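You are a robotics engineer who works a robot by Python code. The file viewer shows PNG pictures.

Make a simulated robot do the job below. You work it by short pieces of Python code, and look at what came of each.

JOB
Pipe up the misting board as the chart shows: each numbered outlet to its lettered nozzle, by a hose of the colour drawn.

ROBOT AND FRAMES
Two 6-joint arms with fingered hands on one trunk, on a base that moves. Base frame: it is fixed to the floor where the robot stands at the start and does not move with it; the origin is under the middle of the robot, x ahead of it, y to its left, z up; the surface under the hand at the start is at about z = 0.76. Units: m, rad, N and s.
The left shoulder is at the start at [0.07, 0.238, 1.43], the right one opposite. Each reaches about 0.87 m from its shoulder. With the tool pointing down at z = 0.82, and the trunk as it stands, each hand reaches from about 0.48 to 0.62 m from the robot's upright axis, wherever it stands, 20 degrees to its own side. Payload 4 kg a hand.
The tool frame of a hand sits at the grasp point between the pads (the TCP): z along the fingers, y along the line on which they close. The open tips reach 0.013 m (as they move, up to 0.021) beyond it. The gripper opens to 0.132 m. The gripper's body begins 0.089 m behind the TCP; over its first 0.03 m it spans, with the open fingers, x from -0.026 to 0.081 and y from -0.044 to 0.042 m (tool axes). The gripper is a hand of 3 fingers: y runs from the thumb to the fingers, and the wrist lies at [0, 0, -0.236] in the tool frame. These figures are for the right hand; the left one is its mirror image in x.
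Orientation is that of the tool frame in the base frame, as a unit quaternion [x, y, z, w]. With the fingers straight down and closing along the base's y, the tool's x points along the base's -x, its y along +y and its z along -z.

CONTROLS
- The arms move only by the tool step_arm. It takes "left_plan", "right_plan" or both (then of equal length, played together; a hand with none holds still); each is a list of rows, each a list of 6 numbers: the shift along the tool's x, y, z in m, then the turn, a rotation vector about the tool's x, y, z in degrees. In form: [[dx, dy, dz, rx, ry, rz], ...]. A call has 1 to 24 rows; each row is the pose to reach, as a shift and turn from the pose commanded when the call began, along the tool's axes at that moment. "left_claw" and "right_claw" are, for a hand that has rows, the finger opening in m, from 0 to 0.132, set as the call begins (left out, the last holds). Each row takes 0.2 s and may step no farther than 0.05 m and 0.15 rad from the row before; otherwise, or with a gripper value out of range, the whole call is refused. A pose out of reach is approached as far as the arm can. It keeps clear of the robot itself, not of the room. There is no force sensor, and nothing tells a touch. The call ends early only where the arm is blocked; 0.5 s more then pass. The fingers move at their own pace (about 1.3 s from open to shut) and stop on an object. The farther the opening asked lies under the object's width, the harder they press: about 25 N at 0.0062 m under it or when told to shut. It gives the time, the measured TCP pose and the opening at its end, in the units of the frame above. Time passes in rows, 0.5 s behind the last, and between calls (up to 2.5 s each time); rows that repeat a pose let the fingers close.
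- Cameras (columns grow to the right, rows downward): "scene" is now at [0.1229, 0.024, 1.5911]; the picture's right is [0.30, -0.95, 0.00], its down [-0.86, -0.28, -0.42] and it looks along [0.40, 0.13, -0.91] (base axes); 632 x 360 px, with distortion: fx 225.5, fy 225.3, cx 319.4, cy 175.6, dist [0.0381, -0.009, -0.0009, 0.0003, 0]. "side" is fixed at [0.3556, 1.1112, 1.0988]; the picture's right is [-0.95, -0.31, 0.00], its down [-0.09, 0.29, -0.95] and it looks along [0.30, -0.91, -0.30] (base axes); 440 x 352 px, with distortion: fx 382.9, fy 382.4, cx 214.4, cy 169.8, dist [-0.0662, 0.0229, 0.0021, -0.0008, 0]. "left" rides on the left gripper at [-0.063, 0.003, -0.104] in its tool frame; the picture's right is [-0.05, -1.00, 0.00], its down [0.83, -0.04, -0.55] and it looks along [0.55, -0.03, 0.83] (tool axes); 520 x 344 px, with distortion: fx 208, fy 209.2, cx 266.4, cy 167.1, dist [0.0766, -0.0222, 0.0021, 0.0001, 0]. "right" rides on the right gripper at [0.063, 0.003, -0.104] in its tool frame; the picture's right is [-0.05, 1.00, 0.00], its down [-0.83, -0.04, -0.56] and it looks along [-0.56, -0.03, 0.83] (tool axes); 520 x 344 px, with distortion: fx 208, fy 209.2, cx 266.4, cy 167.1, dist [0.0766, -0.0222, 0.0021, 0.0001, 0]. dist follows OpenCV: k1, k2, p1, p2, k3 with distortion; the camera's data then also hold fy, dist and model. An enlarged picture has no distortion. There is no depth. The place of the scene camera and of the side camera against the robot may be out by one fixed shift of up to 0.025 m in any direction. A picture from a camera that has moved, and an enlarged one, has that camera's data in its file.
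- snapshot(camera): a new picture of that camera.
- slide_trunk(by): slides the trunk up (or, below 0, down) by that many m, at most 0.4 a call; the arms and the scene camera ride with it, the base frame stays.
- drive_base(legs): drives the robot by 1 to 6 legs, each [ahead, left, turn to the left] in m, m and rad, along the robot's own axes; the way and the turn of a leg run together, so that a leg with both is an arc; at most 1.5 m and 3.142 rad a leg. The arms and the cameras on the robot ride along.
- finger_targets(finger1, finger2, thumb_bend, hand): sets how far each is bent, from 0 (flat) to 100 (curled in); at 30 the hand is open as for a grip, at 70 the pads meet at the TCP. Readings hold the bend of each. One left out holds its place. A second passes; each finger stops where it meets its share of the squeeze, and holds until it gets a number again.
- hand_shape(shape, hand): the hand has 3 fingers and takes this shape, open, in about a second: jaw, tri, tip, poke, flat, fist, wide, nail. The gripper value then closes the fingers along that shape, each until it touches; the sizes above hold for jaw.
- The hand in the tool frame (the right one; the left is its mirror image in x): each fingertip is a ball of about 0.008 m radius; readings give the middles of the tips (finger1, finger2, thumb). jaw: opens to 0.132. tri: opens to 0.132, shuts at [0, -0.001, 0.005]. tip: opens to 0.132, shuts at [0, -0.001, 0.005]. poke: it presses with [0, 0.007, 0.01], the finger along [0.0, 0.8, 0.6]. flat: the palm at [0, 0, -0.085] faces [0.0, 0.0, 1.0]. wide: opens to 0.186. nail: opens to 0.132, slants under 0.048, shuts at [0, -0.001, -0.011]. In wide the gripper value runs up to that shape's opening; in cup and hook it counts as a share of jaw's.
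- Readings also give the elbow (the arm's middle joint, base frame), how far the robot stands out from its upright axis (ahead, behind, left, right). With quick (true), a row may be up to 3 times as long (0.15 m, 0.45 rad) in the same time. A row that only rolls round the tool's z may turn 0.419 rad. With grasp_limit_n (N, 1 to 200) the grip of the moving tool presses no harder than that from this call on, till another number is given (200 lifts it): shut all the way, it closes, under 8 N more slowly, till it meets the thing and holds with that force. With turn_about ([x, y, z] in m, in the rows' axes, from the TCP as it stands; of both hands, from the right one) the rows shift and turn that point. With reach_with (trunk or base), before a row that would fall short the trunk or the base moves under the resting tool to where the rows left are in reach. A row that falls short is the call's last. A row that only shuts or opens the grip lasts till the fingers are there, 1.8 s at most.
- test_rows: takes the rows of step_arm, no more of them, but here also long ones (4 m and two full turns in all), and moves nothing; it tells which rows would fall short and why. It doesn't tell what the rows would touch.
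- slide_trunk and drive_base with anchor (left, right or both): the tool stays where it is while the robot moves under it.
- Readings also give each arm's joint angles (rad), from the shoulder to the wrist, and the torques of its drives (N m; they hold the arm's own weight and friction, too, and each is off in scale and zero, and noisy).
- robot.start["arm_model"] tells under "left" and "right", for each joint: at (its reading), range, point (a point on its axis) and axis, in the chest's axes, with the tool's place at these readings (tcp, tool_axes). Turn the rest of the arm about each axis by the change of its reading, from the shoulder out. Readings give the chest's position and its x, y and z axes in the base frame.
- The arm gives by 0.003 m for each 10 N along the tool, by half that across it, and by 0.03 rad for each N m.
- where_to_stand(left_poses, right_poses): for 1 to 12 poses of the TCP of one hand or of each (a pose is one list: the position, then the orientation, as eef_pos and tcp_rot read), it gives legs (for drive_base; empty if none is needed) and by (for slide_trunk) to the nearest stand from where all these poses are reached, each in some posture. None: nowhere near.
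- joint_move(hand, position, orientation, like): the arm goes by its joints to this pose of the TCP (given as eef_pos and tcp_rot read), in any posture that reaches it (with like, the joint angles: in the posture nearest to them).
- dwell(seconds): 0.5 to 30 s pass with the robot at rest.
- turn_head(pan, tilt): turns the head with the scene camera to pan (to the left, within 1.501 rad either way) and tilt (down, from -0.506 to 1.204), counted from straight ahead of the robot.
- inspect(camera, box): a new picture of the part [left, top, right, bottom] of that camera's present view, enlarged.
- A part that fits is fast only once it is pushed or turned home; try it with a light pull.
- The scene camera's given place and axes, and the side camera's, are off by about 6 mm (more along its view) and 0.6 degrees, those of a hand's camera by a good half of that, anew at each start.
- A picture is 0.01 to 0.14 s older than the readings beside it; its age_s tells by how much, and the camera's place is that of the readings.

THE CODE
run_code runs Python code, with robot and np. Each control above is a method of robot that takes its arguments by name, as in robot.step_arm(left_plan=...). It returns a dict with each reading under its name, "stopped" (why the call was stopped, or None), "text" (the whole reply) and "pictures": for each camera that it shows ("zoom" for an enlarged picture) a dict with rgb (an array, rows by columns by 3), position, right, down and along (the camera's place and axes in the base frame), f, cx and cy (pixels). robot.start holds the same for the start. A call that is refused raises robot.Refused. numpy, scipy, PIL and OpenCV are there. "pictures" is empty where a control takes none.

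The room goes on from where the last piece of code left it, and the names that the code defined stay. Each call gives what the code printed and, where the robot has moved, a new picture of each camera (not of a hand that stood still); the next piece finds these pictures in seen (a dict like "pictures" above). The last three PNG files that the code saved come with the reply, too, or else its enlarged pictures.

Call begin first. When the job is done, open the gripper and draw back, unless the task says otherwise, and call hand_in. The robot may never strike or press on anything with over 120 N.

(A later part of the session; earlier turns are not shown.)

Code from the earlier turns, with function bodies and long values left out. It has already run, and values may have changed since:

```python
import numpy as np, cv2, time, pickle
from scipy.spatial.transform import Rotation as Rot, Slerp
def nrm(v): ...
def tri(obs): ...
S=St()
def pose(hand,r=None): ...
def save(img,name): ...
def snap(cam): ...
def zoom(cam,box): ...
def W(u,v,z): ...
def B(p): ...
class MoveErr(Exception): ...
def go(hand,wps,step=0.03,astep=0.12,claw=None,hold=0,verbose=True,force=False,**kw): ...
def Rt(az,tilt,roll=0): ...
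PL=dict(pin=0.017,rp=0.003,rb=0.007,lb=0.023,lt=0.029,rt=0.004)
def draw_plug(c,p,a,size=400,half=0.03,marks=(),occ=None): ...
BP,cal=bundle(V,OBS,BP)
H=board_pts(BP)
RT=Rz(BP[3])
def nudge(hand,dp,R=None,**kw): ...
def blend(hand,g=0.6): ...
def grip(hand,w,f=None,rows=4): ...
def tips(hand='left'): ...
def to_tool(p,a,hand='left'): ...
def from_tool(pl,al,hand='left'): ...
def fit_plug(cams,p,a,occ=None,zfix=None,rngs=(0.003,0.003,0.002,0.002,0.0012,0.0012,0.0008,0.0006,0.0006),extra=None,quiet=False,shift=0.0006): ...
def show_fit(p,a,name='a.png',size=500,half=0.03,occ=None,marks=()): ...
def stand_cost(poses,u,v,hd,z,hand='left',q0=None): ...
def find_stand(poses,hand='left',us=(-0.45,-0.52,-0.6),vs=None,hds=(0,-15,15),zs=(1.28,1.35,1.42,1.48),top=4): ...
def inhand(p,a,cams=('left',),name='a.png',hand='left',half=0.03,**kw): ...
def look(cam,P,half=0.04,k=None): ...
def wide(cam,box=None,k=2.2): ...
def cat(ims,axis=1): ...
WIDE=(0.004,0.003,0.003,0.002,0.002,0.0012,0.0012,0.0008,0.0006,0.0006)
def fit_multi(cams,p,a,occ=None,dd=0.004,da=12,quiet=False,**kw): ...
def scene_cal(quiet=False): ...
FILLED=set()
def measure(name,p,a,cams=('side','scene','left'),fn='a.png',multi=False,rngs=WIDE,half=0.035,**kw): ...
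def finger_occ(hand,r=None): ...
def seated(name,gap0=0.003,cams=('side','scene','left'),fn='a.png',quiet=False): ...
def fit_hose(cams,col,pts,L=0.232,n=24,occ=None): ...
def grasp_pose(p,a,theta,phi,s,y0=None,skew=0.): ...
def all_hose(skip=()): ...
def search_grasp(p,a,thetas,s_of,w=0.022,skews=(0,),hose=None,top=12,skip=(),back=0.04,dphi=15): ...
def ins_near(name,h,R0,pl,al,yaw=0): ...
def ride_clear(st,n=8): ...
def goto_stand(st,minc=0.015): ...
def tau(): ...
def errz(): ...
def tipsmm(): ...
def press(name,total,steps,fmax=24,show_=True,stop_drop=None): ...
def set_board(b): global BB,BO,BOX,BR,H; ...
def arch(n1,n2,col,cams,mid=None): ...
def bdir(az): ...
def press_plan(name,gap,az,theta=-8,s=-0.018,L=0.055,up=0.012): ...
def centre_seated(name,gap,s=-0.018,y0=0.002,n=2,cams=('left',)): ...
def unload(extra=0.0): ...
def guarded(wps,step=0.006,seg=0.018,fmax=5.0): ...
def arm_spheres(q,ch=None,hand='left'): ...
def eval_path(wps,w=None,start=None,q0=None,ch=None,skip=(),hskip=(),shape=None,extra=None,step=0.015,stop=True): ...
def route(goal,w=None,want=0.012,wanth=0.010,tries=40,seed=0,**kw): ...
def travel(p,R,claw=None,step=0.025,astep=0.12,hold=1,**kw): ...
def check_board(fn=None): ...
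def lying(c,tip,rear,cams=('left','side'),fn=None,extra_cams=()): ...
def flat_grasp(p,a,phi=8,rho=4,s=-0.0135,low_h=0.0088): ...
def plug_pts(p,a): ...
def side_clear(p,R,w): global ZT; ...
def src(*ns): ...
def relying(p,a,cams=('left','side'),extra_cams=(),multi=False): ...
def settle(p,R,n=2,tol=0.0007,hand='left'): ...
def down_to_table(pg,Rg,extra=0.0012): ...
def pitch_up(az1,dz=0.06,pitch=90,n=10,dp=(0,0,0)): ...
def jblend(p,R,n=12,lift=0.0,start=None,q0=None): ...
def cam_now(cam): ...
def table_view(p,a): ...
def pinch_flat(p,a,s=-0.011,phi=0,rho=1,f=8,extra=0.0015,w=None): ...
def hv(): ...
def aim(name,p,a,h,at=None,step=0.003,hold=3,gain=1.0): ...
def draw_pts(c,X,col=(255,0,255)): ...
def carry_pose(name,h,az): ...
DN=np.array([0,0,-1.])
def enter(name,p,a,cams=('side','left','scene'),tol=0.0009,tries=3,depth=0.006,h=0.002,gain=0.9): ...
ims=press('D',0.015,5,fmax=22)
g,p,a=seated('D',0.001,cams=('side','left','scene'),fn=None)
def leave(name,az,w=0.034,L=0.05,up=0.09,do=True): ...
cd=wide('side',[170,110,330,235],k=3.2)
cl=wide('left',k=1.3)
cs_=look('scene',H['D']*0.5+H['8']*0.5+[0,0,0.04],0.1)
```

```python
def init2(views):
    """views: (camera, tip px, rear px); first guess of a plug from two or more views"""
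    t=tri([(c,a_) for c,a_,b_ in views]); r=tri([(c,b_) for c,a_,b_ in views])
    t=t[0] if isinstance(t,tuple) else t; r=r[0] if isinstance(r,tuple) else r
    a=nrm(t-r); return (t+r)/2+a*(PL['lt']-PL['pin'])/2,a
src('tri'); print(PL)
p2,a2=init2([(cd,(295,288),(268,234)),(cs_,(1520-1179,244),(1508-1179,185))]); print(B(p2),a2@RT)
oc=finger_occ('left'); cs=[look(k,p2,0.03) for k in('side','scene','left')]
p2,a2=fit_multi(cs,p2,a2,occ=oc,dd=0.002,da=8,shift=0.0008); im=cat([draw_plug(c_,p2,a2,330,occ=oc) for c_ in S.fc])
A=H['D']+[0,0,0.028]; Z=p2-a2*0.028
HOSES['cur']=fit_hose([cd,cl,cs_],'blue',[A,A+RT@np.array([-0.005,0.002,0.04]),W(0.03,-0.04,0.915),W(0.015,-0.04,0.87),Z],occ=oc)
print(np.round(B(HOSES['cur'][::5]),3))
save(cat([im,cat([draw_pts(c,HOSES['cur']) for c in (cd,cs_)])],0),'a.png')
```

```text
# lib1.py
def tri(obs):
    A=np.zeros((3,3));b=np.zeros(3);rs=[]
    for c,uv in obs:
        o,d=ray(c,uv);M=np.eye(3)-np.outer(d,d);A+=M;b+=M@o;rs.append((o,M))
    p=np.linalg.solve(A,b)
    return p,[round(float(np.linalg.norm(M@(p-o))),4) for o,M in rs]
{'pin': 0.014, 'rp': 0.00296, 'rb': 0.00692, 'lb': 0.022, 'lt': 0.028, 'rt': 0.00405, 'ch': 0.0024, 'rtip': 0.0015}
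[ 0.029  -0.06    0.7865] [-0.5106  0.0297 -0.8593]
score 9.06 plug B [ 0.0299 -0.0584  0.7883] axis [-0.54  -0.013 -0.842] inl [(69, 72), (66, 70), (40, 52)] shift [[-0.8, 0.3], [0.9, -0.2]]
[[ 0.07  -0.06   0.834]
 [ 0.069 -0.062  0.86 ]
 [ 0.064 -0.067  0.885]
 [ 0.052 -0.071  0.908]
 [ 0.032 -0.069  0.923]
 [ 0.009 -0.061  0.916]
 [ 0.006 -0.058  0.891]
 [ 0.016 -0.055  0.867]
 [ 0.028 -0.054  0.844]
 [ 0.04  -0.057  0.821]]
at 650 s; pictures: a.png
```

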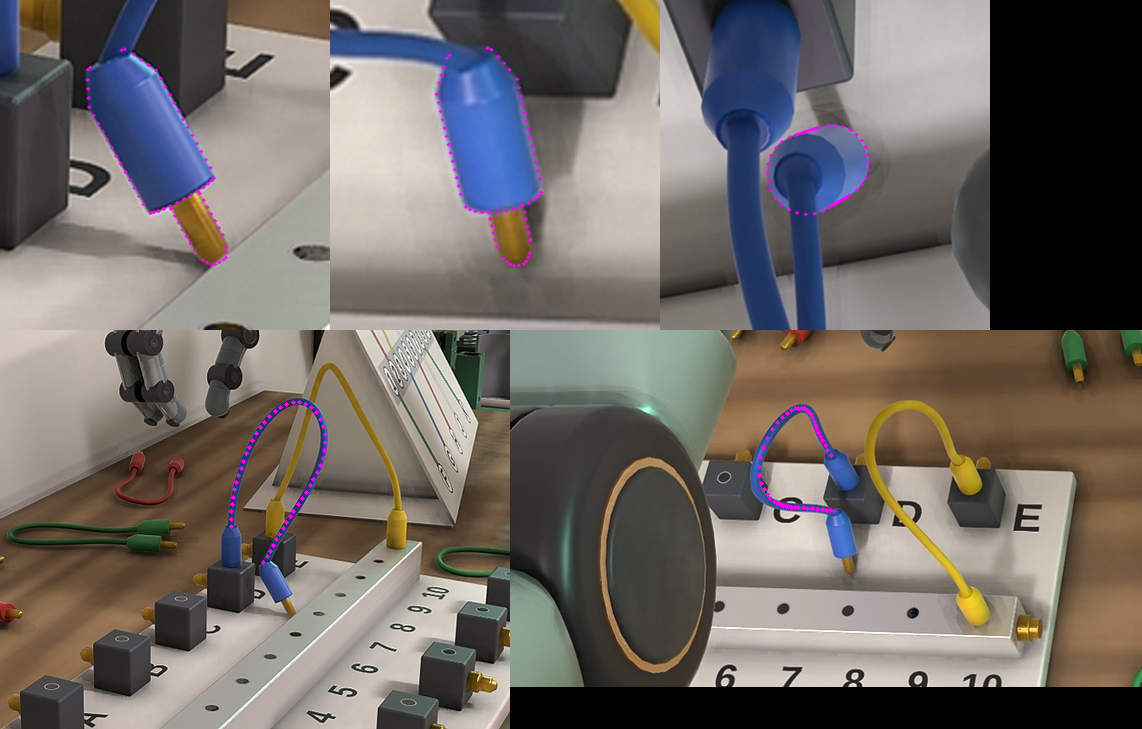

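```python
cur=HOSES.pop('cur')
c_=search_grasp(p2,a2,range(-70,71,10),lambda th:-0.0155+0.004*abs(np.sin(np.radians(th))),w=0.022,skews=(0,-15,15),hose=cur[:-3],top=25)
```

```text
th -70 phi 165 skew 0 clear 3.7 own hose 9.7 others 43.5 z [ 0.58 -0.25 -0.77] y [-0.22 -0.96  0.15]
th -70 phi -180 skew -15 clear 6.6 own hose 6.9 others 44.6 z [ 0.59 -0.27 -0.76] y [-0.16 -0.96  0.22]
th 70 phi 0 skew -15 clear 4.3 own hose 4.9 others 2.6 z [ 0.59  0.25 -0.77] y [-0.16  0.97  0.19]
th -70 phi 165 skew -15 clear 5.0 own hose 2.9 others 53.4 z [ 0.5  -0.5  -0.71] y [-0.36 -0.86  0.35]
th -70 phi 150 skew 0 clear 2.7 own hose 5.7 others 52.7 z [ 0.5  -0.48 -0.72] y [-0.42 -0.86  0.28]
th -70 phi -180 skew 0 clear 3.8 own hose -1.0 others 28.7 z [ 0.61 -0.01 -0.79] y [-0.   -1.    0.01]
th -30 phi 150 skew 0 clear 5.6 own hose -2.7 others 41.1 z [-0.1  -0.26 -0.96] y [-0.42 -0.86  0.28]
th 0 phi 15 skew 0 clear 2.3 own hose 8.0 others 16.6 z [-0.54 -0.01 -0.84] y [-0.22  0.97  0.13]
th 10 phi 15 skew 15 clear 4.0 own hose 0.1 others 29.6 z [-0.32 -0.22 -0.92] y [-0.31  0.94 -0.12]
th -30 phi 165 skew -15 clear 4.1 own hose -0.4 others 44.1 z [-0.11 -0.39 -0.91] y [-0.19 -0.89  0.4 ]
th 70 phi 0 skew 0 clear 3.8 own hose -2.7 others 28.6 z [ 0.61 -0.01 -0.79] y [ 0.    1.   -0.01]
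th -50 phi 165 skew -15 clear 4.8 own hose -2.2 others 50.6 z [ 0.21 -0.45 -0.87] y [-0.28 -0.88  0.39]
th -60 phi 165 skew 0 clear 6.7 own hose -6.2 others 41.6 z [ 0.43 -0.24 -0.87] y [-0.22 -0.96  0.15]
th -50 phi 150 skew 0 clear 6.1 own hose -6.2 others 50.3 z [ 0.21 -0.4  -0.89] y [-0.42 -0.86  0.28]
th -70 phi 150 skew -15 clear 2.7 own hose 2.0 others 60.8 z [ 0.37 -0.69 -0.62] y [-0.54 -0.71  0.46]
th -60 phi 150 skew 0 clear 5.2 own hose -6.9 others 50.8 z [ 0.36 -0.45 -0.82] y [-0.42 -0.86  0.28]
th -70 phi -165 skew -15 clear 2.4 own hose 1.9 others 30.2 z [ 0.62 -0.03 -0.79] y [ 0.06 -0.99  0.08]
th -70 phi 165 skew 15 clear 2.9 own hose 0.0 others 27.9 z [ 0.62  0.   -0.79] y [-0.06 -1.   -0.05]
th 70 phi -15 skew 0 clear 1.1 own hose 10.8 others 45.1 z [ 0.58 -0.25 -0.77] y [ 0.22  0.96 -0.15]
th 70 phi -15 skew -15 clear 4.3 own hose -4.9 others 28.7 z [ 0.62  0.   -0.79] y [0.06 1.   0.05]
th -60 phi 150 skew 15 clear 3.4 own hose -3.0 others 39.7 z [ 0.46 -0.21 -0.86] y [-0.31 -0.95  0.06]
th 10 phi 15 skew 0 clear 3.2 own hose -5.6 others 13.9 z [-0.39  0.03 -0.92] y [-0.22  0.97  0.13]
th 60 phi 0 skew 0 clear 4.4 own hose -9.5 others 19.3 z [ 0.46 -0.01 -0.89] y [ 0.    1.   -0.01]
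th 0 phi 165 skew 0 clear 0.6 own hose 3.1 others 19.5 z [-0.54 -0.01 -0.84] y [-0.22 -0.96  0.15]
th -10 phi 15 skew 0 clear 0.4 own hose 10.9 others 20.9 z [-0.67 -0.06 -0.74] y [-0.22  0.97  0.13]
at 650 s; pictures: none, as the robot has not moved
```

```python
def grasp_table(p,a,own,ths,phis,sks=(0,),w=0.026,s=-0.016,skip=()):
    sp=hand_spheres(w); oth=all_hose(); out=[]
    for th in ths:
        for ph in phis:
            for sk in sks:
                pg,Rg=grasp_pose(p,a,th,ph,s,skew=sk)
                c=min(clearance(pg-Rg[:,2]*b,Rg,sp=sp,skip=skip)[0] for b in(0,0.01,0.02,0.03,0.045)); hc=min(hose_clear(pg-Rg[:,2]*b,Rg,own,sp=sp) for b in (0,0.015,0.03,0.05,0.08)); ho=hose_clear(pg,Rg,oth,sp=sp)
                out.append((min(c,0.004)*1000+min(hc,0.005)*300+min(ho,0.004)*150-abs(sk)*0.05-abs(th+5)*0.02,c,hc,ho,th,ph,sk,pg,Rg))
    out.sort(key=lambda t:-t[0])
    for i,o in enumerate(out[:10]): print(i,'th %d phi %d skew %d'%o[4:7],'clear %.1f own %.1f others %.1f'%(o[1]*1000,o[2]*1000,min(o[3],0.099)*1000),'z',np.round(o[8][:,2]@RT,2),'y',np.round(o[8][:,1]@RT,2))
    return out
G_=grasp_table(p2,a2,cur[:-3],(-10,-5,0,5,10),(-15,-8,0,8,15,165,172,180,188),sks=(0,8,-8))
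for o in G_[:2]:
    pg,Rg=o[7:9]; find_stand([(pg-Rg[:,2]*0.09,Rg),(pg,Rg)],us=(-0.47,-0.51),vs=(-0.3,-0.36,-0.45),hds=(0,),zs=(1.30,1.34,1.38),top=3)
```

```text
0 th 0 phi 165 skew 8 clear 3.9 own 5.4 others 13.3 z [-0.5   0.12 -0.86] y [-0.29 -0.96  0.04]
1 th 0 phi 15 skew 0 clear 3.6 own 3.8 others 16.0 z [-0.54 -0.01 -0.84] y [-0.22  0.97  0.13]
2 th 5 phi 15 skew 0 clear 4.1 own 1.8 others 14.4 z [-0.47  0.01 -0.88] y [-0.22  0.97  0.13]
3 th -5 phi 15 skew 0 clear 2.9 own 3.9 others 18.1 z [-0.61 -0.03 -0.79] y [-0.22  0.97  0.13]
4 th 5 phi 165 skew 8 clear 3.2 own 6.2 others 11.7 z [-0.57  0.14 -0.81] y [-0.3  -0.95  0.04]
5 th 5 phi 15 skew 8 clear 3.4 own 3.9 others 22.6 z [-0.43 -0.13 -0.89] y [-0.28  0.96  0.  ]
6 th 5 phi 8 skew 8 clear 3.8 own 2.5 others 22.4 z [-0.44 -0.14 -0.89] y [-0.18  0.98 -0.06]
7 th 0 phi 8 skew 8 clear 3.4 own 3.2 others 22.8 z [-0.52 -0.15 -0.84] y [-0.19  0.98 -0.06]
8 th -5 phi 165 skew 8 clear 3.8 own -0.0 others 15.1 z [-0.43  0.1  -0.9 ] y [-0.28 -0.96  0.03]
9 th 0 phi 8 skew 0 clear 2.0 own 5.6 others 14.2 z [-0.54 -0.01 -0.84] y [-0.12  0.99  0.06]
2.71 2.59 (-0.47, -0.36, 0.0, 1.3) [ 1.07  0.06  0.    0.03 -0.12 -1.64 -1.91]
3.49 3.26 (-0.47, -0.3, 0.0, 1.3) [ 1.07 -0.03  0.    0.03 -0.12 -1.66 -1.82]
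3.59 3.29 (-0.47, -0.45, 0.0, 1.3) [ 0.99  0.2   0.    0.19 -0.11 -1.68 -2.06]
4.16 3.92 (-0.47, -0.3, 0.0, 1.3) [ 1.03  0.01  0.    0.12  0.01 -1.72  1.82]
4.41 4.29 (-0.47, -0.36, 0.0, 1.3) [ 0.99  0.1   0.    0.19  0.01 -1.75  1.72]
6.89 6.68 (-0.47, -0.3, 0.0, 1.34) [ 0.94  0.01  0.    0.19  0.01 -1.65  1.82]
at 650 s; pictures: none, as the robot has not moved
```

```python
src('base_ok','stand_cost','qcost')
o=G_[1]; pg,Rg=o[7:9]
p9,R9,_=press_plan('9',0.0,-110,theta=-5)
st=find_stand([(pg-Rg[:,2]*0.09,Rg),(pg,Rg),(p9,R9)],us=(-0.47,-0.49,-0.51),vs=(-0.2,-0.28,-0.36),hds=(-15,-25),zs=(1.30,1.34),top=5)
for az in (-60,-75,-90,-105,-120,-135,-150,180,150):
    print(az,[(th,round(clearance(*press_plan('9',0.0,az,theta=th)[:2],0.03)[0]*1000,1),round(hose_clear(*press_plan('9',0.0,az,theta=th)[:2],all_hose(),0.03)*1000,1)) for th in (-8,0,8)])
```

```text
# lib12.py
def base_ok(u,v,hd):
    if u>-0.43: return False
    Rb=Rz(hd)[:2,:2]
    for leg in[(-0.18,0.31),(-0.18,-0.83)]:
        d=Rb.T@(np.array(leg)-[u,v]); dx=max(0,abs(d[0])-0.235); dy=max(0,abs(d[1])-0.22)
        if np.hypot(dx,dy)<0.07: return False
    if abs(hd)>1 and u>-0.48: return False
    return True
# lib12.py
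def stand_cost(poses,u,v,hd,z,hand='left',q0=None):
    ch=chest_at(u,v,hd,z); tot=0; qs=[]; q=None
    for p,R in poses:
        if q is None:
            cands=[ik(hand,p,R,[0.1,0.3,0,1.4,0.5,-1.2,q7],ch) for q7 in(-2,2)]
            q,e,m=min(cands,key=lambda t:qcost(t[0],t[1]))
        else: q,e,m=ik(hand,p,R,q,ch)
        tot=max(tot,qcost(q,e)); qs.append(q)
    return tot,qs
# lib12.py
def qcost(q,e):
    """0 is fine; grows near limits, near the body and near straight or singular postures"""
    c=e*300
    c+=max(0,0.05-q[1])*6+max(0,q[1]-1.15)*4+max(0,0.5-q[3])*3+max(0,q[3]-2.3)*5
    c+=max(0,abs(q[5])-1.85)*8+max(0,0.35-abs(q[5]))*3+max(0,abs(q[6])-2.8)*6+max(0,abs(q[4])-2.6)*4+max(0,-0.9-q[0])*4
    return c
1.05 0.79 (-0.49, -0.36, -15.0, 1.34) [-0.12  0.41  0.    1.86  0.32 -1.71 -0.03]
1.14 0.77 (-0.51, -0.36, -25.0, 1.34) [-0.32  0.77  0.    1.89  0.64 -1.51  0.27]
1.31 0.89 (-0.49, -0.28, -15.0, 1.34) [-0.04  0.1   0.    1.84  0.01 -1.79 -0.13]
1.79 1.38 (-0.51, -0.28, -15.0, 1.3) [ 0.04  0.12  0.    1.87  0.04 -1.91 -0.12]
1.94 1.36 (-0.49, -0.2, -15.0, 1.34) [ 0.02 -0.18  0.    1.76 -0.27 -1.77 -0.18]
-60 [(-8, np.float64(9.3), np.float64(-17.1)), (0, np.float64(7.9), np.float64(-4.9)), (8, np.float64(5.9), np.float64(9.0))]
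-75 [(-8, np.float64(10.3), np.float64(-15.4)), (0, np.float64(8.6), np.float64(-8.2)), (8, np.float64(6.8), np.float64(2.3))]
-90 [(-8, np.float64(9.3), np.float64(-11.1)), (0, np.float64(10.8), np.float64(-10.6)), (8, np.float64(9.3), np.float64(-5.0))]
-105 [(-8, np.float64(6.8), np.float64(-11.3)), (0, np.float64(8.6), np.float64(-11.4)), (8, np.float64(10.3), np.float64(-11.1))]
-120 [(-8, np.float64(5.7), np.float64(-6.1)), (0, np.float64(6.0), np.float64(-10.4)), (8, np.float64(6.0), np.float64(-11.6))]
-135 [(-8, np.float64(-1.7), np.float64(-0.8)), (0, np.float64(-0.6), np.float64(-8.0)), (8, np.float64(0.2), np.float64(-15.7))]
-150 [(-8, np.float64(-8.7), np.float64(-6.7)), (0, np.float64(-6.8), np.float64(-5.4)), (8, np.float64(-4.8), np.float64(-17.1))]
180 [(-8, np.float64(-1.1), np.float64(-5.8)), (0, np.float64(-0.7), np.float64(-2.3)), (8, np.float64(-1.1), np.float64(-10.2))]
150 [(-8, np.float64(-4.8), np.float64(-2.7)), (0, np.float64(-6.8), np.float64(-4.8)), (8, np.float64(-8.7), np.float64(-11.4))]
at 650 s; pictures: none, as the robot has not moved
```

```python
for az in (45,60,70,80):
    print(az,[(th,round(clearance(*press_plan('9',0.0,az,theta=th)[:2],0.03)[0]*1000,1),round(hose_clear(*press_plan('9',0.0,az,theta=th)[:2],all_hose(),0.03)*1000,1)) for th in (-15,-8,0)])
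p9,R9,_=press_plan('9',0.0,65,theta=-8)
o=G_[2]; pg,Rg=o[7:9]
st=find_stand([(pg-Rg[:,2]*0.07,Rg),(pg,Rg),(p9+[0,0,0.05],R9),(p9,R9)],us=(-0.481,),vs=(-0.34,-0.4,-0.46),hds=(-6,-9,-12),zs=(1.31,1.34),top=5)
print(stand_cost([(pg-Rg[:,2]*0.07,Rg),(pg,Rg),(p9+[0,0,0.05],R9),(p9,R9)],*st), ride_clear(st))
```

```text
45 [(-15, np.float64(4.3), np.float64(-14.9)), (-8, np.float64(5.9), np.float64(-18.7)), (0, np.float64(7.9), np.float64(-9.3))]
60 [(-15, np.float64(4.3), np.float64(-6.5)), (-8, np.float64(5.9), np.float64(-14.7)), (0, np.float64(7.9), np.float64(-12.9))]
70 [(-15, np.float64(4.8), np.float64(-0.9)), (-8, np.float64(6.2), np.float64(-10.8)), (0, np.float64(8.1), np.float64(-14.2))]
80 [(-15, np.float64(6.4), np.float64(4.1)), (-8, np.float64(7.6), np.float64(-6.6)), (0, np.float64(9.3), np.float64(-14.3))]
0.9 0.68 (-0.481, -0.4, -6.0, 1.34) [ 0.07  0.4   0.    1.63  0.53 -1.75  2.81]
1.04 0.67 (-0.481, -0.46, -6.0, 1.31) [ 0.06  0.61  0.    1.64  0.74 -1.73  2.82]
1.29 1.02 (-0.481, -0.4, -9.0, 1.34) [ 0.01  0.49  0.    1.67  0.63 -1.7   2.88]
1.39 1.2 (-0.481, -0.34, -6.0, 1.34) [ 0.09  0.21  0.    1.67  0.35 -1.81  2.81]
1.57 1.16 (-0.481, -0.46, -9.0, 1.31) [-0.03  0.72  0.    1.67  0.86 -1.65  2.89]
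(np.float64(0.6776788732905893), [array([ 0.9167,  0.2722,  0.    ,  0.4002,  0.0866, -1.8186,  1.6689]), array([ 0.8122,  0.2668,  0.    ,  0.3822,  0.111 , -1.6989,  1.6728]), array([ 0.0933,  0.4537,  0.    ,  1.7563,  0.6095, -1.8697,  2.8867]), array([ 0.0743,  0.3963,  0.    ,  1.6319,  0.5328, -1.75  ,  2.8086])]) [np.float64(0.05520432251894532), np.float64(0.05256104401175987)]
at 650 s; pictures: none, as the robot has not moved
```

```python
HOSES['cur']=cur
go('left',(W(0.09,-0.04,0.975),Rt(-5,5)),step=0.02,hold=0)
st=(-0.481,-0.40,-6,1.33); print(ride_clear(st)); goto_stand(st)
pre=(pg-Rg[:,2]*0.075,Rg)
travel(*pre,claw=0.028,hold=3)
scene_cal(quiet=True)
oc=finger_occ('left'); cs=[look(k,p2,0.03) for k in('side','scene','left')]
p2,a2=fit_plug(cs,p2,a2,occ=oc,rngs=WIDE,shift=0.0008); show_fit(p2,a2,'a.png',size=330,occ=oc)
```

```text
left B [ 0.0879 -0.0415  0.9719] err mm [-2.1 -1.5 -3.1] deg [ 0.   -0.19  0.06] w 0.035 q [ 0.62  0.21  0.    1.38  0.2  -1.91  1.45]
[np.float64(0.04809730575658823), np.float64(0.05430865329745886)]
base B [-0.4846 -0.4011] hd -5.81
chest z 1.3317
route try 27 clear 30.6 hoses 11.7 qc 0.00 [ 0.97  0.27  0.    0.35  0.07 -1.82  1.67]
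left B [ 0.0773 -0.0638  0.8717] err mm [ 1.1 -2.4 -0. ] deg [-0.25 -0.   -0.16] w 0.027 q [ 0.92  0.26  0.    0.46  0.09 -1.87  1.68]
plug B [ 0.03  -0.059  0.788] axis [-0.541 -0.018 -0.841] inl [(69, 72), (65, 70), (11, 52)] shift [[-0.1, 0.1], [0.2, 0.6]]
at 660 s; pictures: scene, right, left, side, a.png
```

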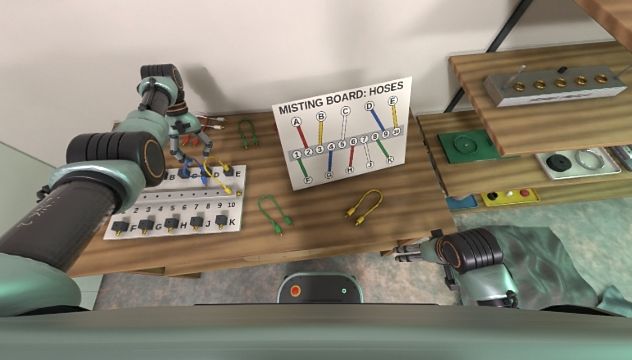

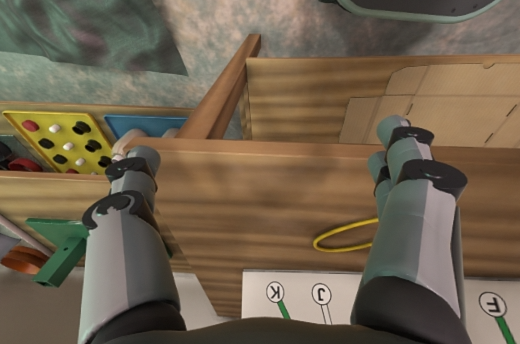

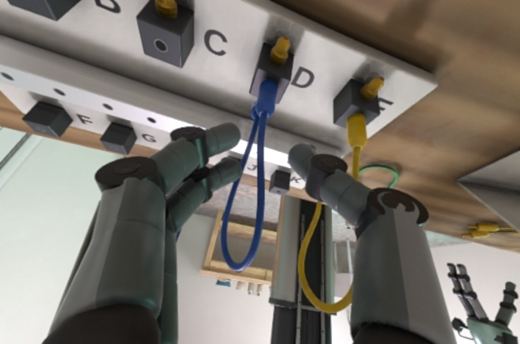

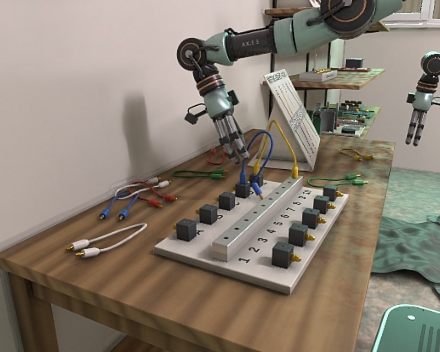

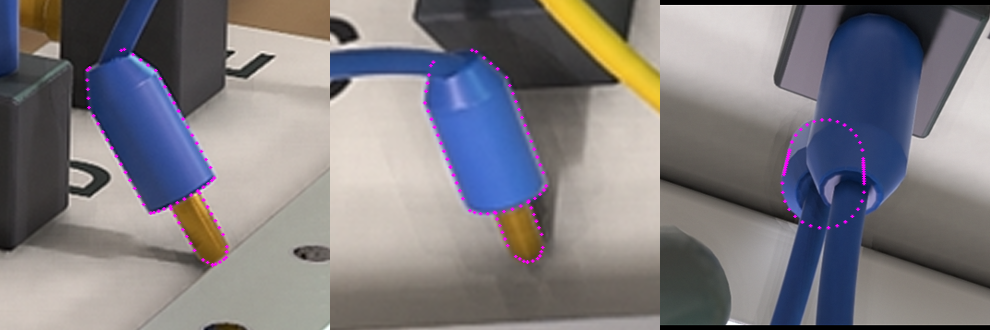

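```python
pg,Rg=grasp_pose(p2,a2,5,15,-0.016)
go('left',(pg-Rg[:,2]*0.035,Rg),step=0.01,hold=2,verbose=False); print(settle(pg-Rg[:,2]*0.035,Rg))
nudge('left',Rg[:,2]*0.035,step=0.007,hold=3); print(settle(pg,Rg))
oc=finger_occ('left'); cs=[look(k,p2-a2*0.008,0.035) for k in('side','scene','left')]
p2,a2=fit_plug(cs,p2,a2,occ=oc,rngs=WIDE,shift=0.0008); show_fit(p2,a2,'a.png',size=450,occ=oc,half=0.035)
pl,al=to_tool(p2,a2); print('grip point in tool',np.round((pl-al*0.016)*1000,1),al)
```

```text
[1.6729 0.0201 0.8259]
left B [ 0.0419 -0.0626  0.8051] err mm [-0.4 -2.2  0.4] deg [ 0.21 -0.08 -0.18] w 0.027 q [ 0.8   0.26  0.    0.45  0.11 -1.75  1.68]
[-1.1205  1.1713  0.5539]
plug B [ 0.03  -0.059  0.788] axis [-0.531 -0.018 -0.847] inl [(49, 53), (64, 68), (18, 58)] shift [[-0.1, 0.1], [0.0, -0.3]]
grip point in tool [-0.7  1.2  4.5] [ 0.0783 -0.0065  0.9969]
at 666 s; pictures: scene, left, side, a.png
```

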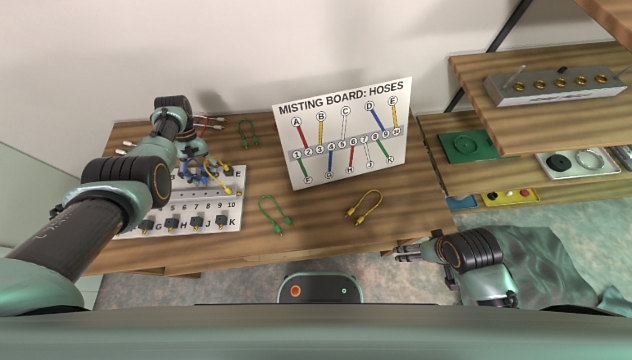

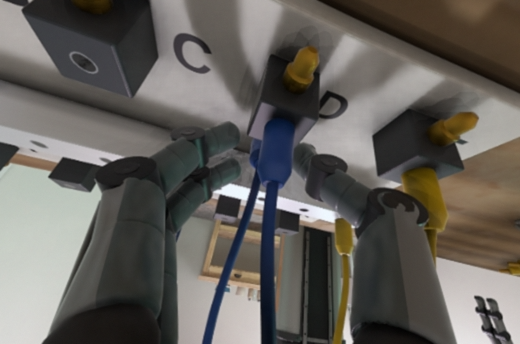

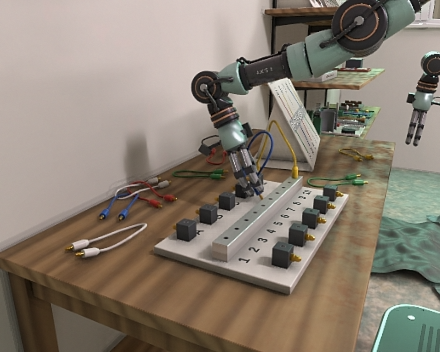

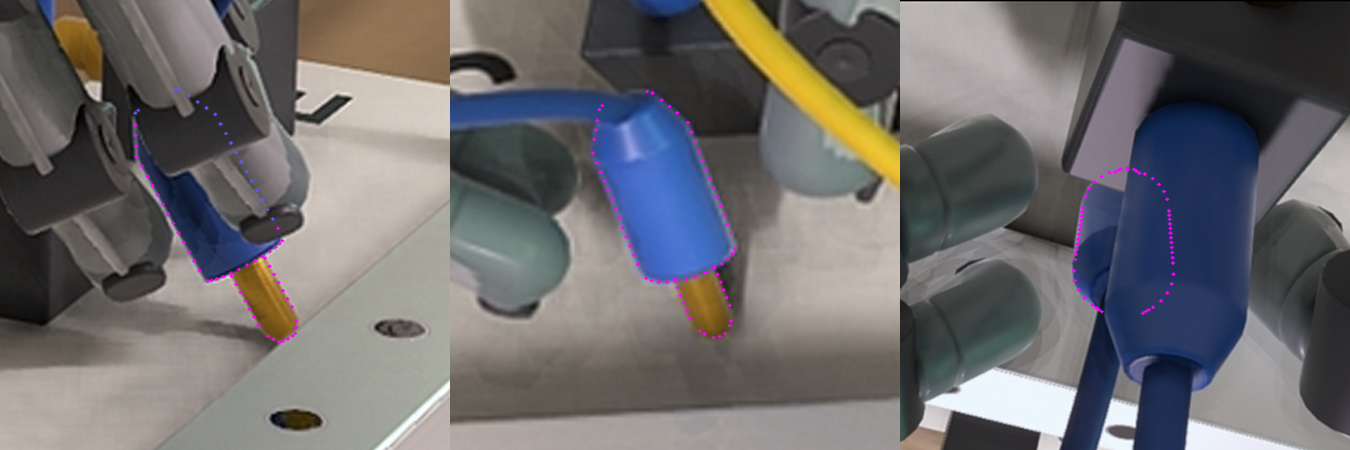

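```python
print(clearance(*pose('left'),0.004))
grip('left',0,f=6,rows=8); blend('left',0.5)
nudge('left',RT@np.array([-0.006,0,0.018]),step=0.005,hold=2); print(tipsmm())
p,a=from_tool(pl,al); p,a=inhand(p,a,cams=('side','scene','left'),name='a.png',rngs=WIDE)
```

```text
(np.float64(0.0019488909524188209), 34)
grip 0.0022 [69.0, 70.0, 69.0] [[-12.2, 10.3, 6.5], [12.1, 9.1, 5.0], [0.4, -10.3, 4.2]]
left B [ 0.0343 -0.0605  0.8226] err mm [-0.2 -0.6 -0.6] deg [ 0.12 -0.04 -0.04] w 0.0021 q [ 0.69  0.28  0.    0.7   0.16 -1.89  1.7 ]
[[-11.3, 8.6, 6.0], [12.1, 9.1, 5.0], [0.4, -10.3, 4.2]]
plug B [ 0.0223 -0.0595  0.8059] axis [-0.557 -0.07  -0.828] inl [(44, 47), (47, 50), (22, 27)] shift [[0.2, 0.2], [-0.1, 0.6]]
tool p [ 2.6  1.5 20.4] a [ 0.122  -0.0489  0.9913] theta 7.6 z at x=0: -0.7
tips s [-16.4 -14.5 -15.8] r [13.6 13.3 12.6]
at 670 s; pictures: scene, left, side, a.png
```

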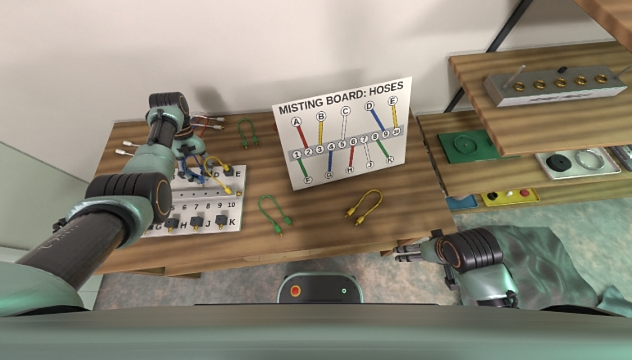

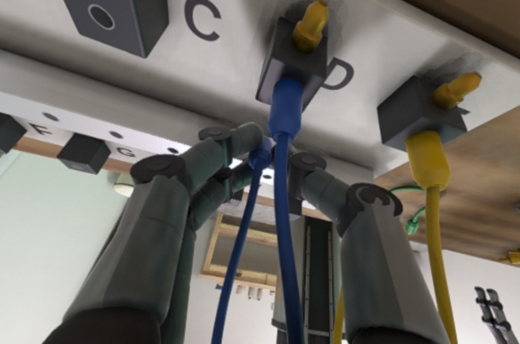

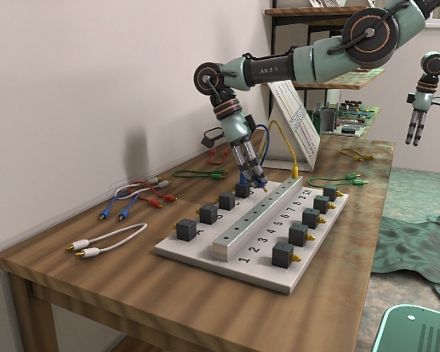

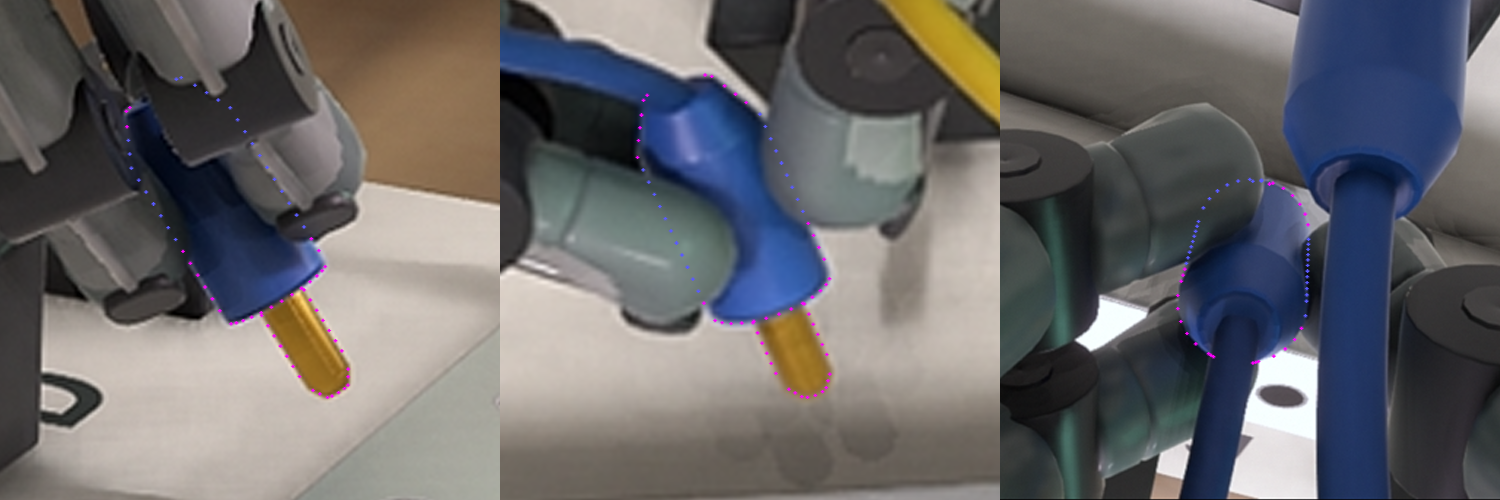

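```python
HOSES.pop('cur',None)
def upright(az):
    return ins_near('9',0,Rt(az+BB[3]-BP[3],-3),S.pl,S.al)[1]
Ra=S.cmd['left'][1]; Rb=upright(15); Rm_=Slerp([0,1],Rot.from_matrix([Ra,Rb]))(0.55).as_matrix()
w=[(W(0.02,-0.058,0.862),Rm_),(W(-0.005,-0.058,0.895),Rb),(W(-0.03,-0.065,0.89),Rb)]
print(eval_path(w,w=0.004))
print(guarded(w,step=0.012,seg=0.03))
i0=wide('side',[190,90,330,215],k=2.8)['rgb']; i1=snap('left')['rgb']; i2=look('scene',H['8']+[0.03,0,0.06],0.1)['rgb']
save(cat([i0,i1,i2]),'a.png'); print(tipsmm())
```

```text
{'c': np.float64(0.020971280034690724), 'hc': np.float64(0.004466770697100933), 'qc': 0, 'q': array([-0.0563,  0.5715,  0.    ,  1.9738,  0.4904, -1.771 ,  2.0892]), 'n': 8}
0.001928478859835839
[[-11.3, 8.6, 6.0], [12.1, 7.4, 5.1], [0.4, -10.3, 4.2]]
at 676 s; pictures: scene, left, side, a.png
```

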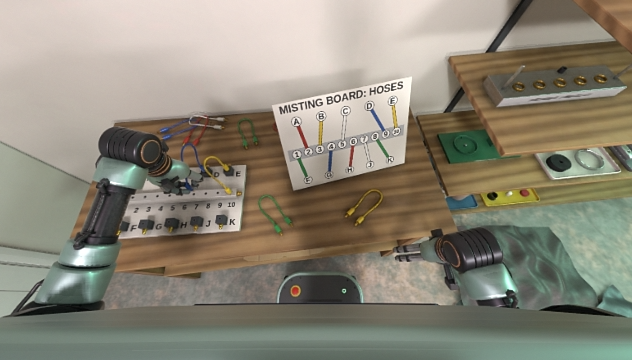

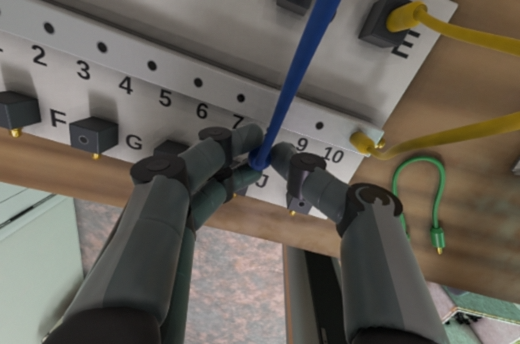

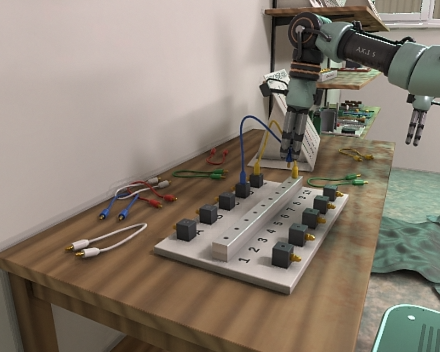

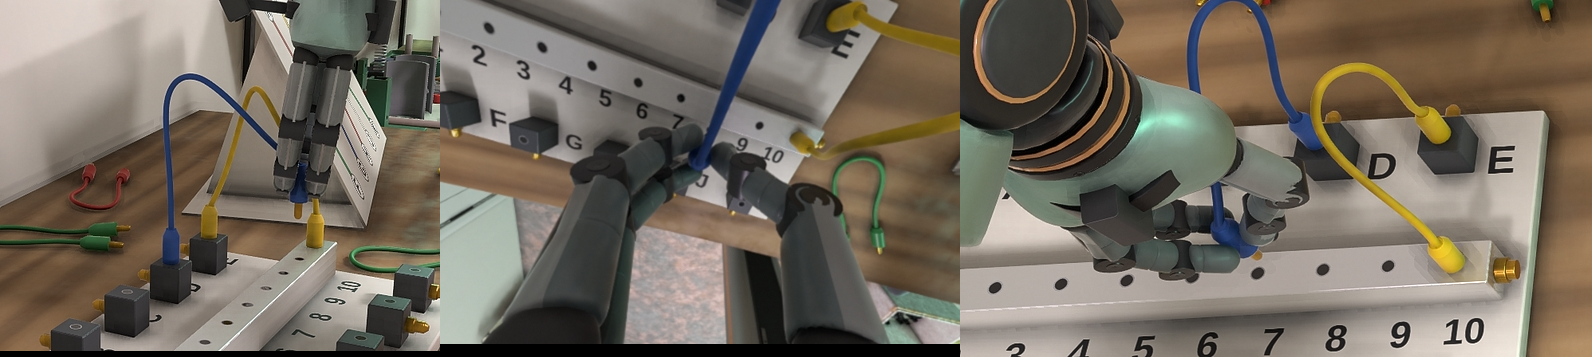

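```python
p,a=from_tool(S.pl,S.al); p,a=inhand(p,a,cams=('side','scene','left'),name=None,rngs=WIDE)
def over(name,h,az):
    return ins_near(name,h,Rt(az+BB[3]-BP[3],-3),S.pl,S.al)
pa,Ra=over('9',0.035,62); pb,Rb=over('9',0.010,62)
w=[(pa+RT@np.array([-0.02,0.012,0.005]),Ra),(pb+RT@np.array([-0.012,0.006,0.004]),Rb),(pb,Rb)]
print(eval_path(w,w=0.004))
print(guarded(w,step=0.01,seg=0.025)); nudge('left',[0,0,0],hold=2,verbose=False)
p,a=from_tool(S.pl,S.al); p,a,e=measure('9',p,a,cams=('side','scene','left'))
```

```text
plug B [-0.031  -0.0625  0.8696] axis [ 0.012  0.001 -1.   ] inl [(38, 42), (25, 38), (13, 23)] shift [[-0.4, 0.4], [0.5, -0.2]]
tool p [ 1.1  1.1 20.4] a [ 0.1094 -0.0487  0.9928] theta 6.9 z at x=0: 10.7
tips s [-16.  -14.3 -15.6] r [12.7 13.8 12.2]
{'c': np.float64(0.021933267563597175), 'hc': np.float64(-0.012263348150506923), 'qc': 0, 'q': array([ 0.0722,  0.2312,  0.    ,  1.7957,  0.1162, -1.8652,  2.7297]), 'n': 10}
0.004040523123651785
plug B [-0.0208 -0.1147  0.8306] axis [-0.03  -0.019 -0.999] inl [(40, 46), (19, 22), (11, 27)] shift [[0.1, -0.2], [-0.3, 0.2]]
tip-hole mm [-0.95 -2.47 10.52] tilt 2.0 holes [5, 3, 0]
at 686 s; pictures: scene, left, side, a.png
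```

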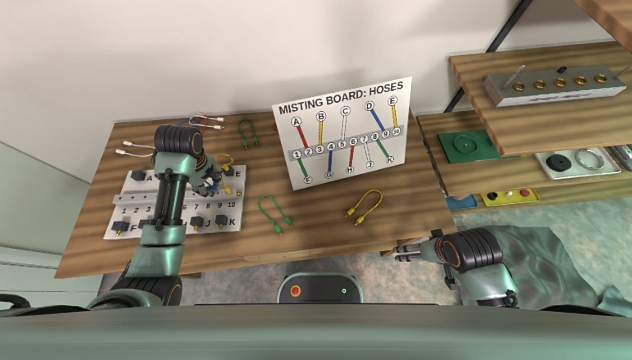

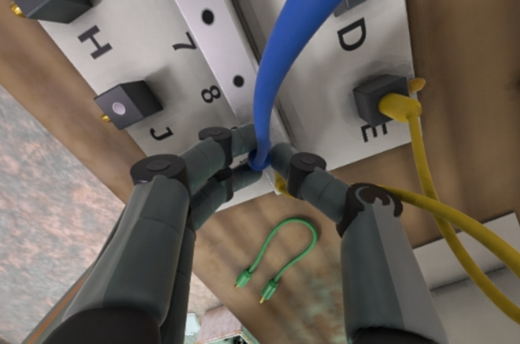

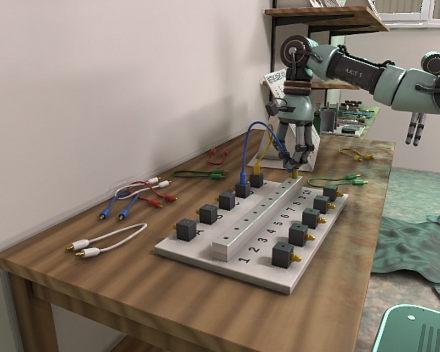

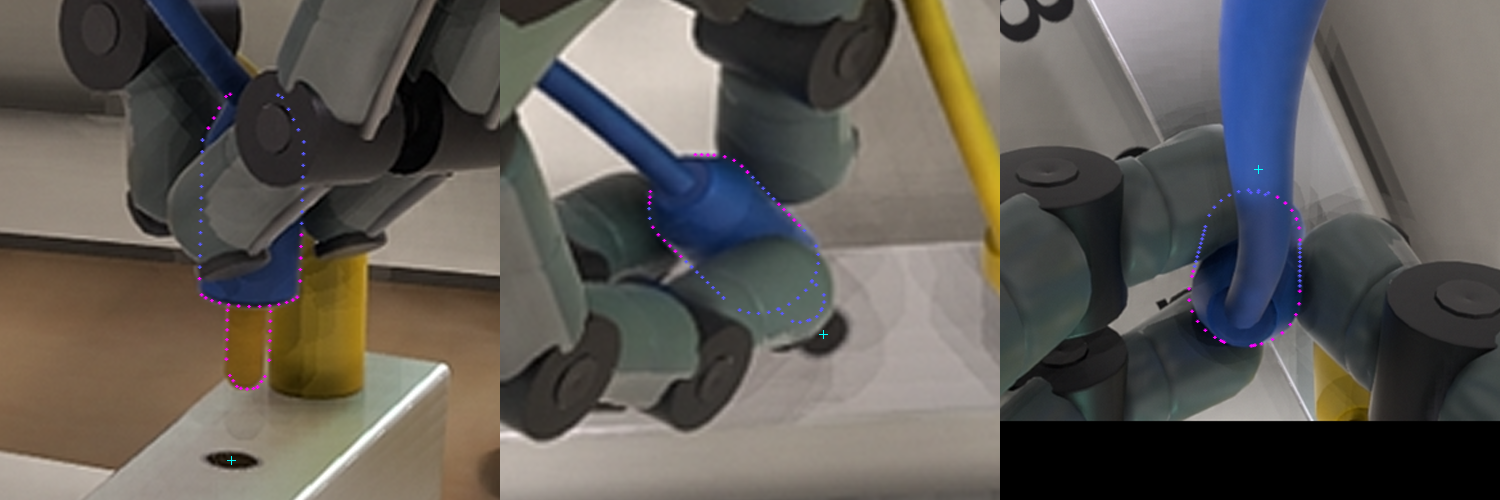

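```python
g,p,a=enter('9',p,a,cams=('side','scene','left'),depth=0.007)
```

```text
plug B [-0.02   -0.1125  0.822 ] axis [ 0.026 -0.006 -1.   ] inl [(39, 46), (19, 22), (23, 27)] shift [[0.0, 0.1], [-0.1, 0.2]]
tip-hole mm [ 0.65 -0.02  1.85] tilt 1.5 holes [6, 2, 0]
lag change 1.5 [[-11.3, 8.6, 6.0], [12.1, 7.4, 5.1], [0.4, -10.3, 4.2]]
9 gap mm 9.2 axis [ 0.028  0.028 -0.999] xy [-0.5 -0.3] [(31, 33), (18, 22), (20, 26)]
slip in hand mm [-1.1  0.4 -0.6]
at 689 s; pictures: scene, left, side, a.png
```

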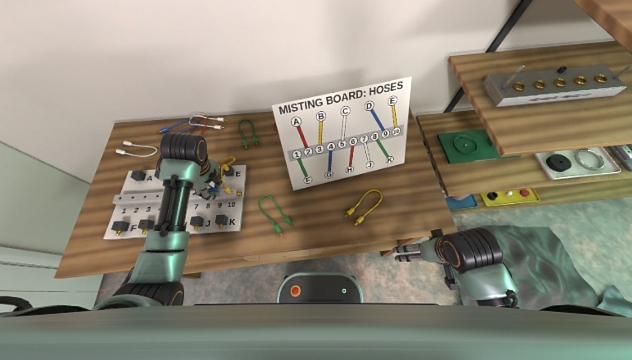

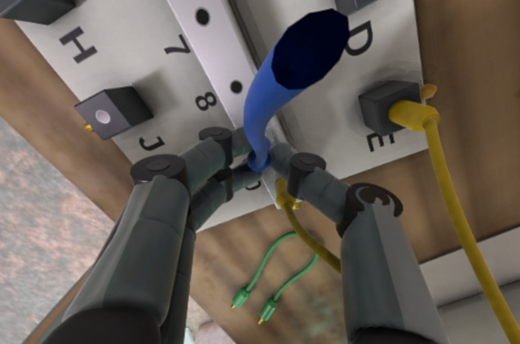

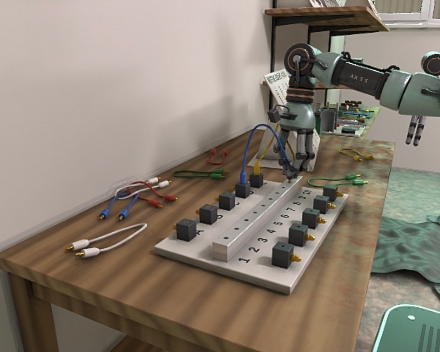

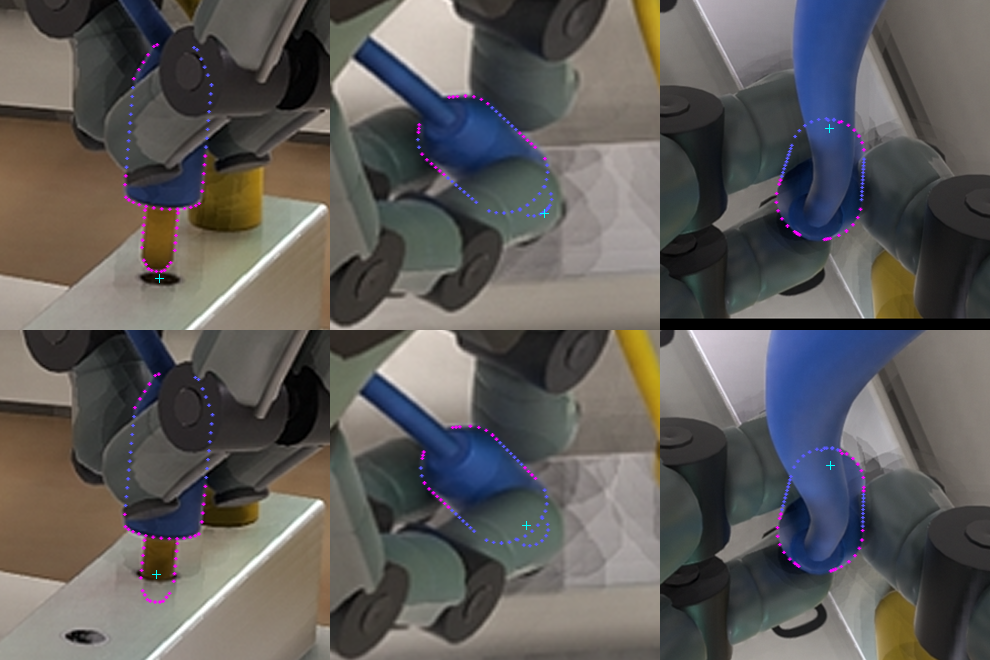

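```python
def press_home(name,gap,cams=('side','scene','left'),f=14,total=0.015,steps=5,fn='b.png'):
    if gap>0.0065: nudge('left',[0,0,-(gap-0.006)],step=0.002,hold=2,verbose=False)
    grip('left',0,f=f,rows=4)
    ims=press(name,total,steps,fmax=20); save(cat(ims),fn)
    g,p,a=seated(name,0.001,cams=cams,fn=None); print('lag',round(errz()*1000,1),'plug in tool',np.round(to_tool(p,a)[0]*1000,1),'tips above top',np.round((tips('left')[:,2]-H[name][2])*1000,1))
    return g
press_home('9',g)
```

```text
grip 0.0023 [70.0, 70.0, 69.0] [[-11.6, 7.9, 6.5], [12.1, 7.4, 5.1], [-0.4, -10.1, 4.4]]
  down 0.6 mm  F [ 1.1 -0.7 -4.2] [[-12.3, 7.9, 5.1], [12.3, 7.8, 3.8], [0.2, -10.3, 3.3]]
  down 2.1 mm  F [ 0.5 -0.8 -6.4] [[-12.3, 7.9, 5.1], [12.3, 7.8, 3.8], [0.2, -9.0, 2.2]]
  down 5.1 mm  F [ 0.4 -0.6 -6.3] [[-12.3, 7.9, 5.1], [11.8, 6.2, 4.2], [0.2, -9.0, 2.2]]
  down 6.9 mm  F [-0.6 -0.3 -9.4] [[-12.3, 7.9, 5.1], [11.8, 6.2, 4.2], [0.2, -9.0, 2.2]]
  down 7.3 mm  F [  0.1  -1.1 -13.6] [[-12.3, 7.9, 5.1], [11.8, 6.2, 4.2], [0.2, -9.0, 2.2]]
9 gap mm -0.55 axis [ 0.032  0.021 -0.999] xy [-0.3  0.2] [(10, 11), (15, 20), (13, 19)]
lag 8.4 plug in tool [ 1.   2.9 17.9] tips above top [14.1 11.5 14.7]
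at 696 s; pictures: scene, left, side, b.png
```

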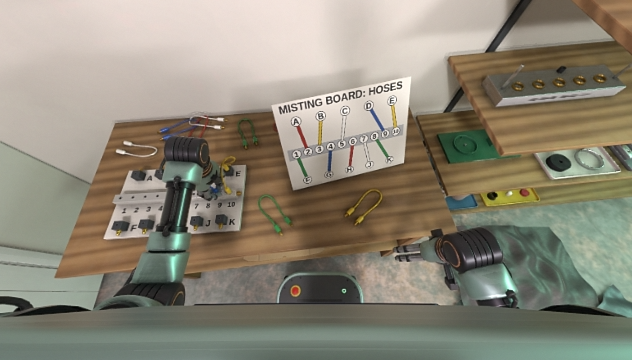

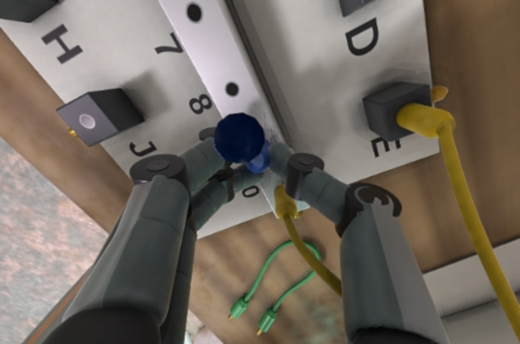

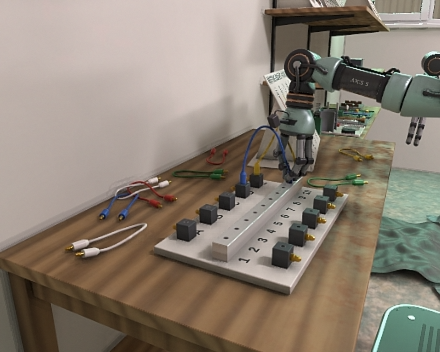

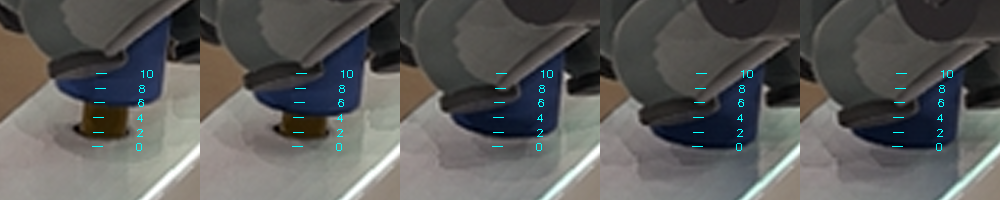

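```python
unload(); grip('left',0.026,rows=5)
i0=zoom('side',[230,90,340,195])['rgb']; i1=look('scene',H['9']+[0.02,0,0.07],0.09)['rgb']; i2=snap('left')['rgb']
save(cat([i0,i1,i2]),'a.png')
```

```text
grip 0.0266 [62.0, 62.0, 62.0] [[-11.3, 22.6, 4.4], [11.3, 21.2, 5.4], [0.4, -22.2, 3.9]]
at 699 s; pictures: scene, left, side, a.png
```

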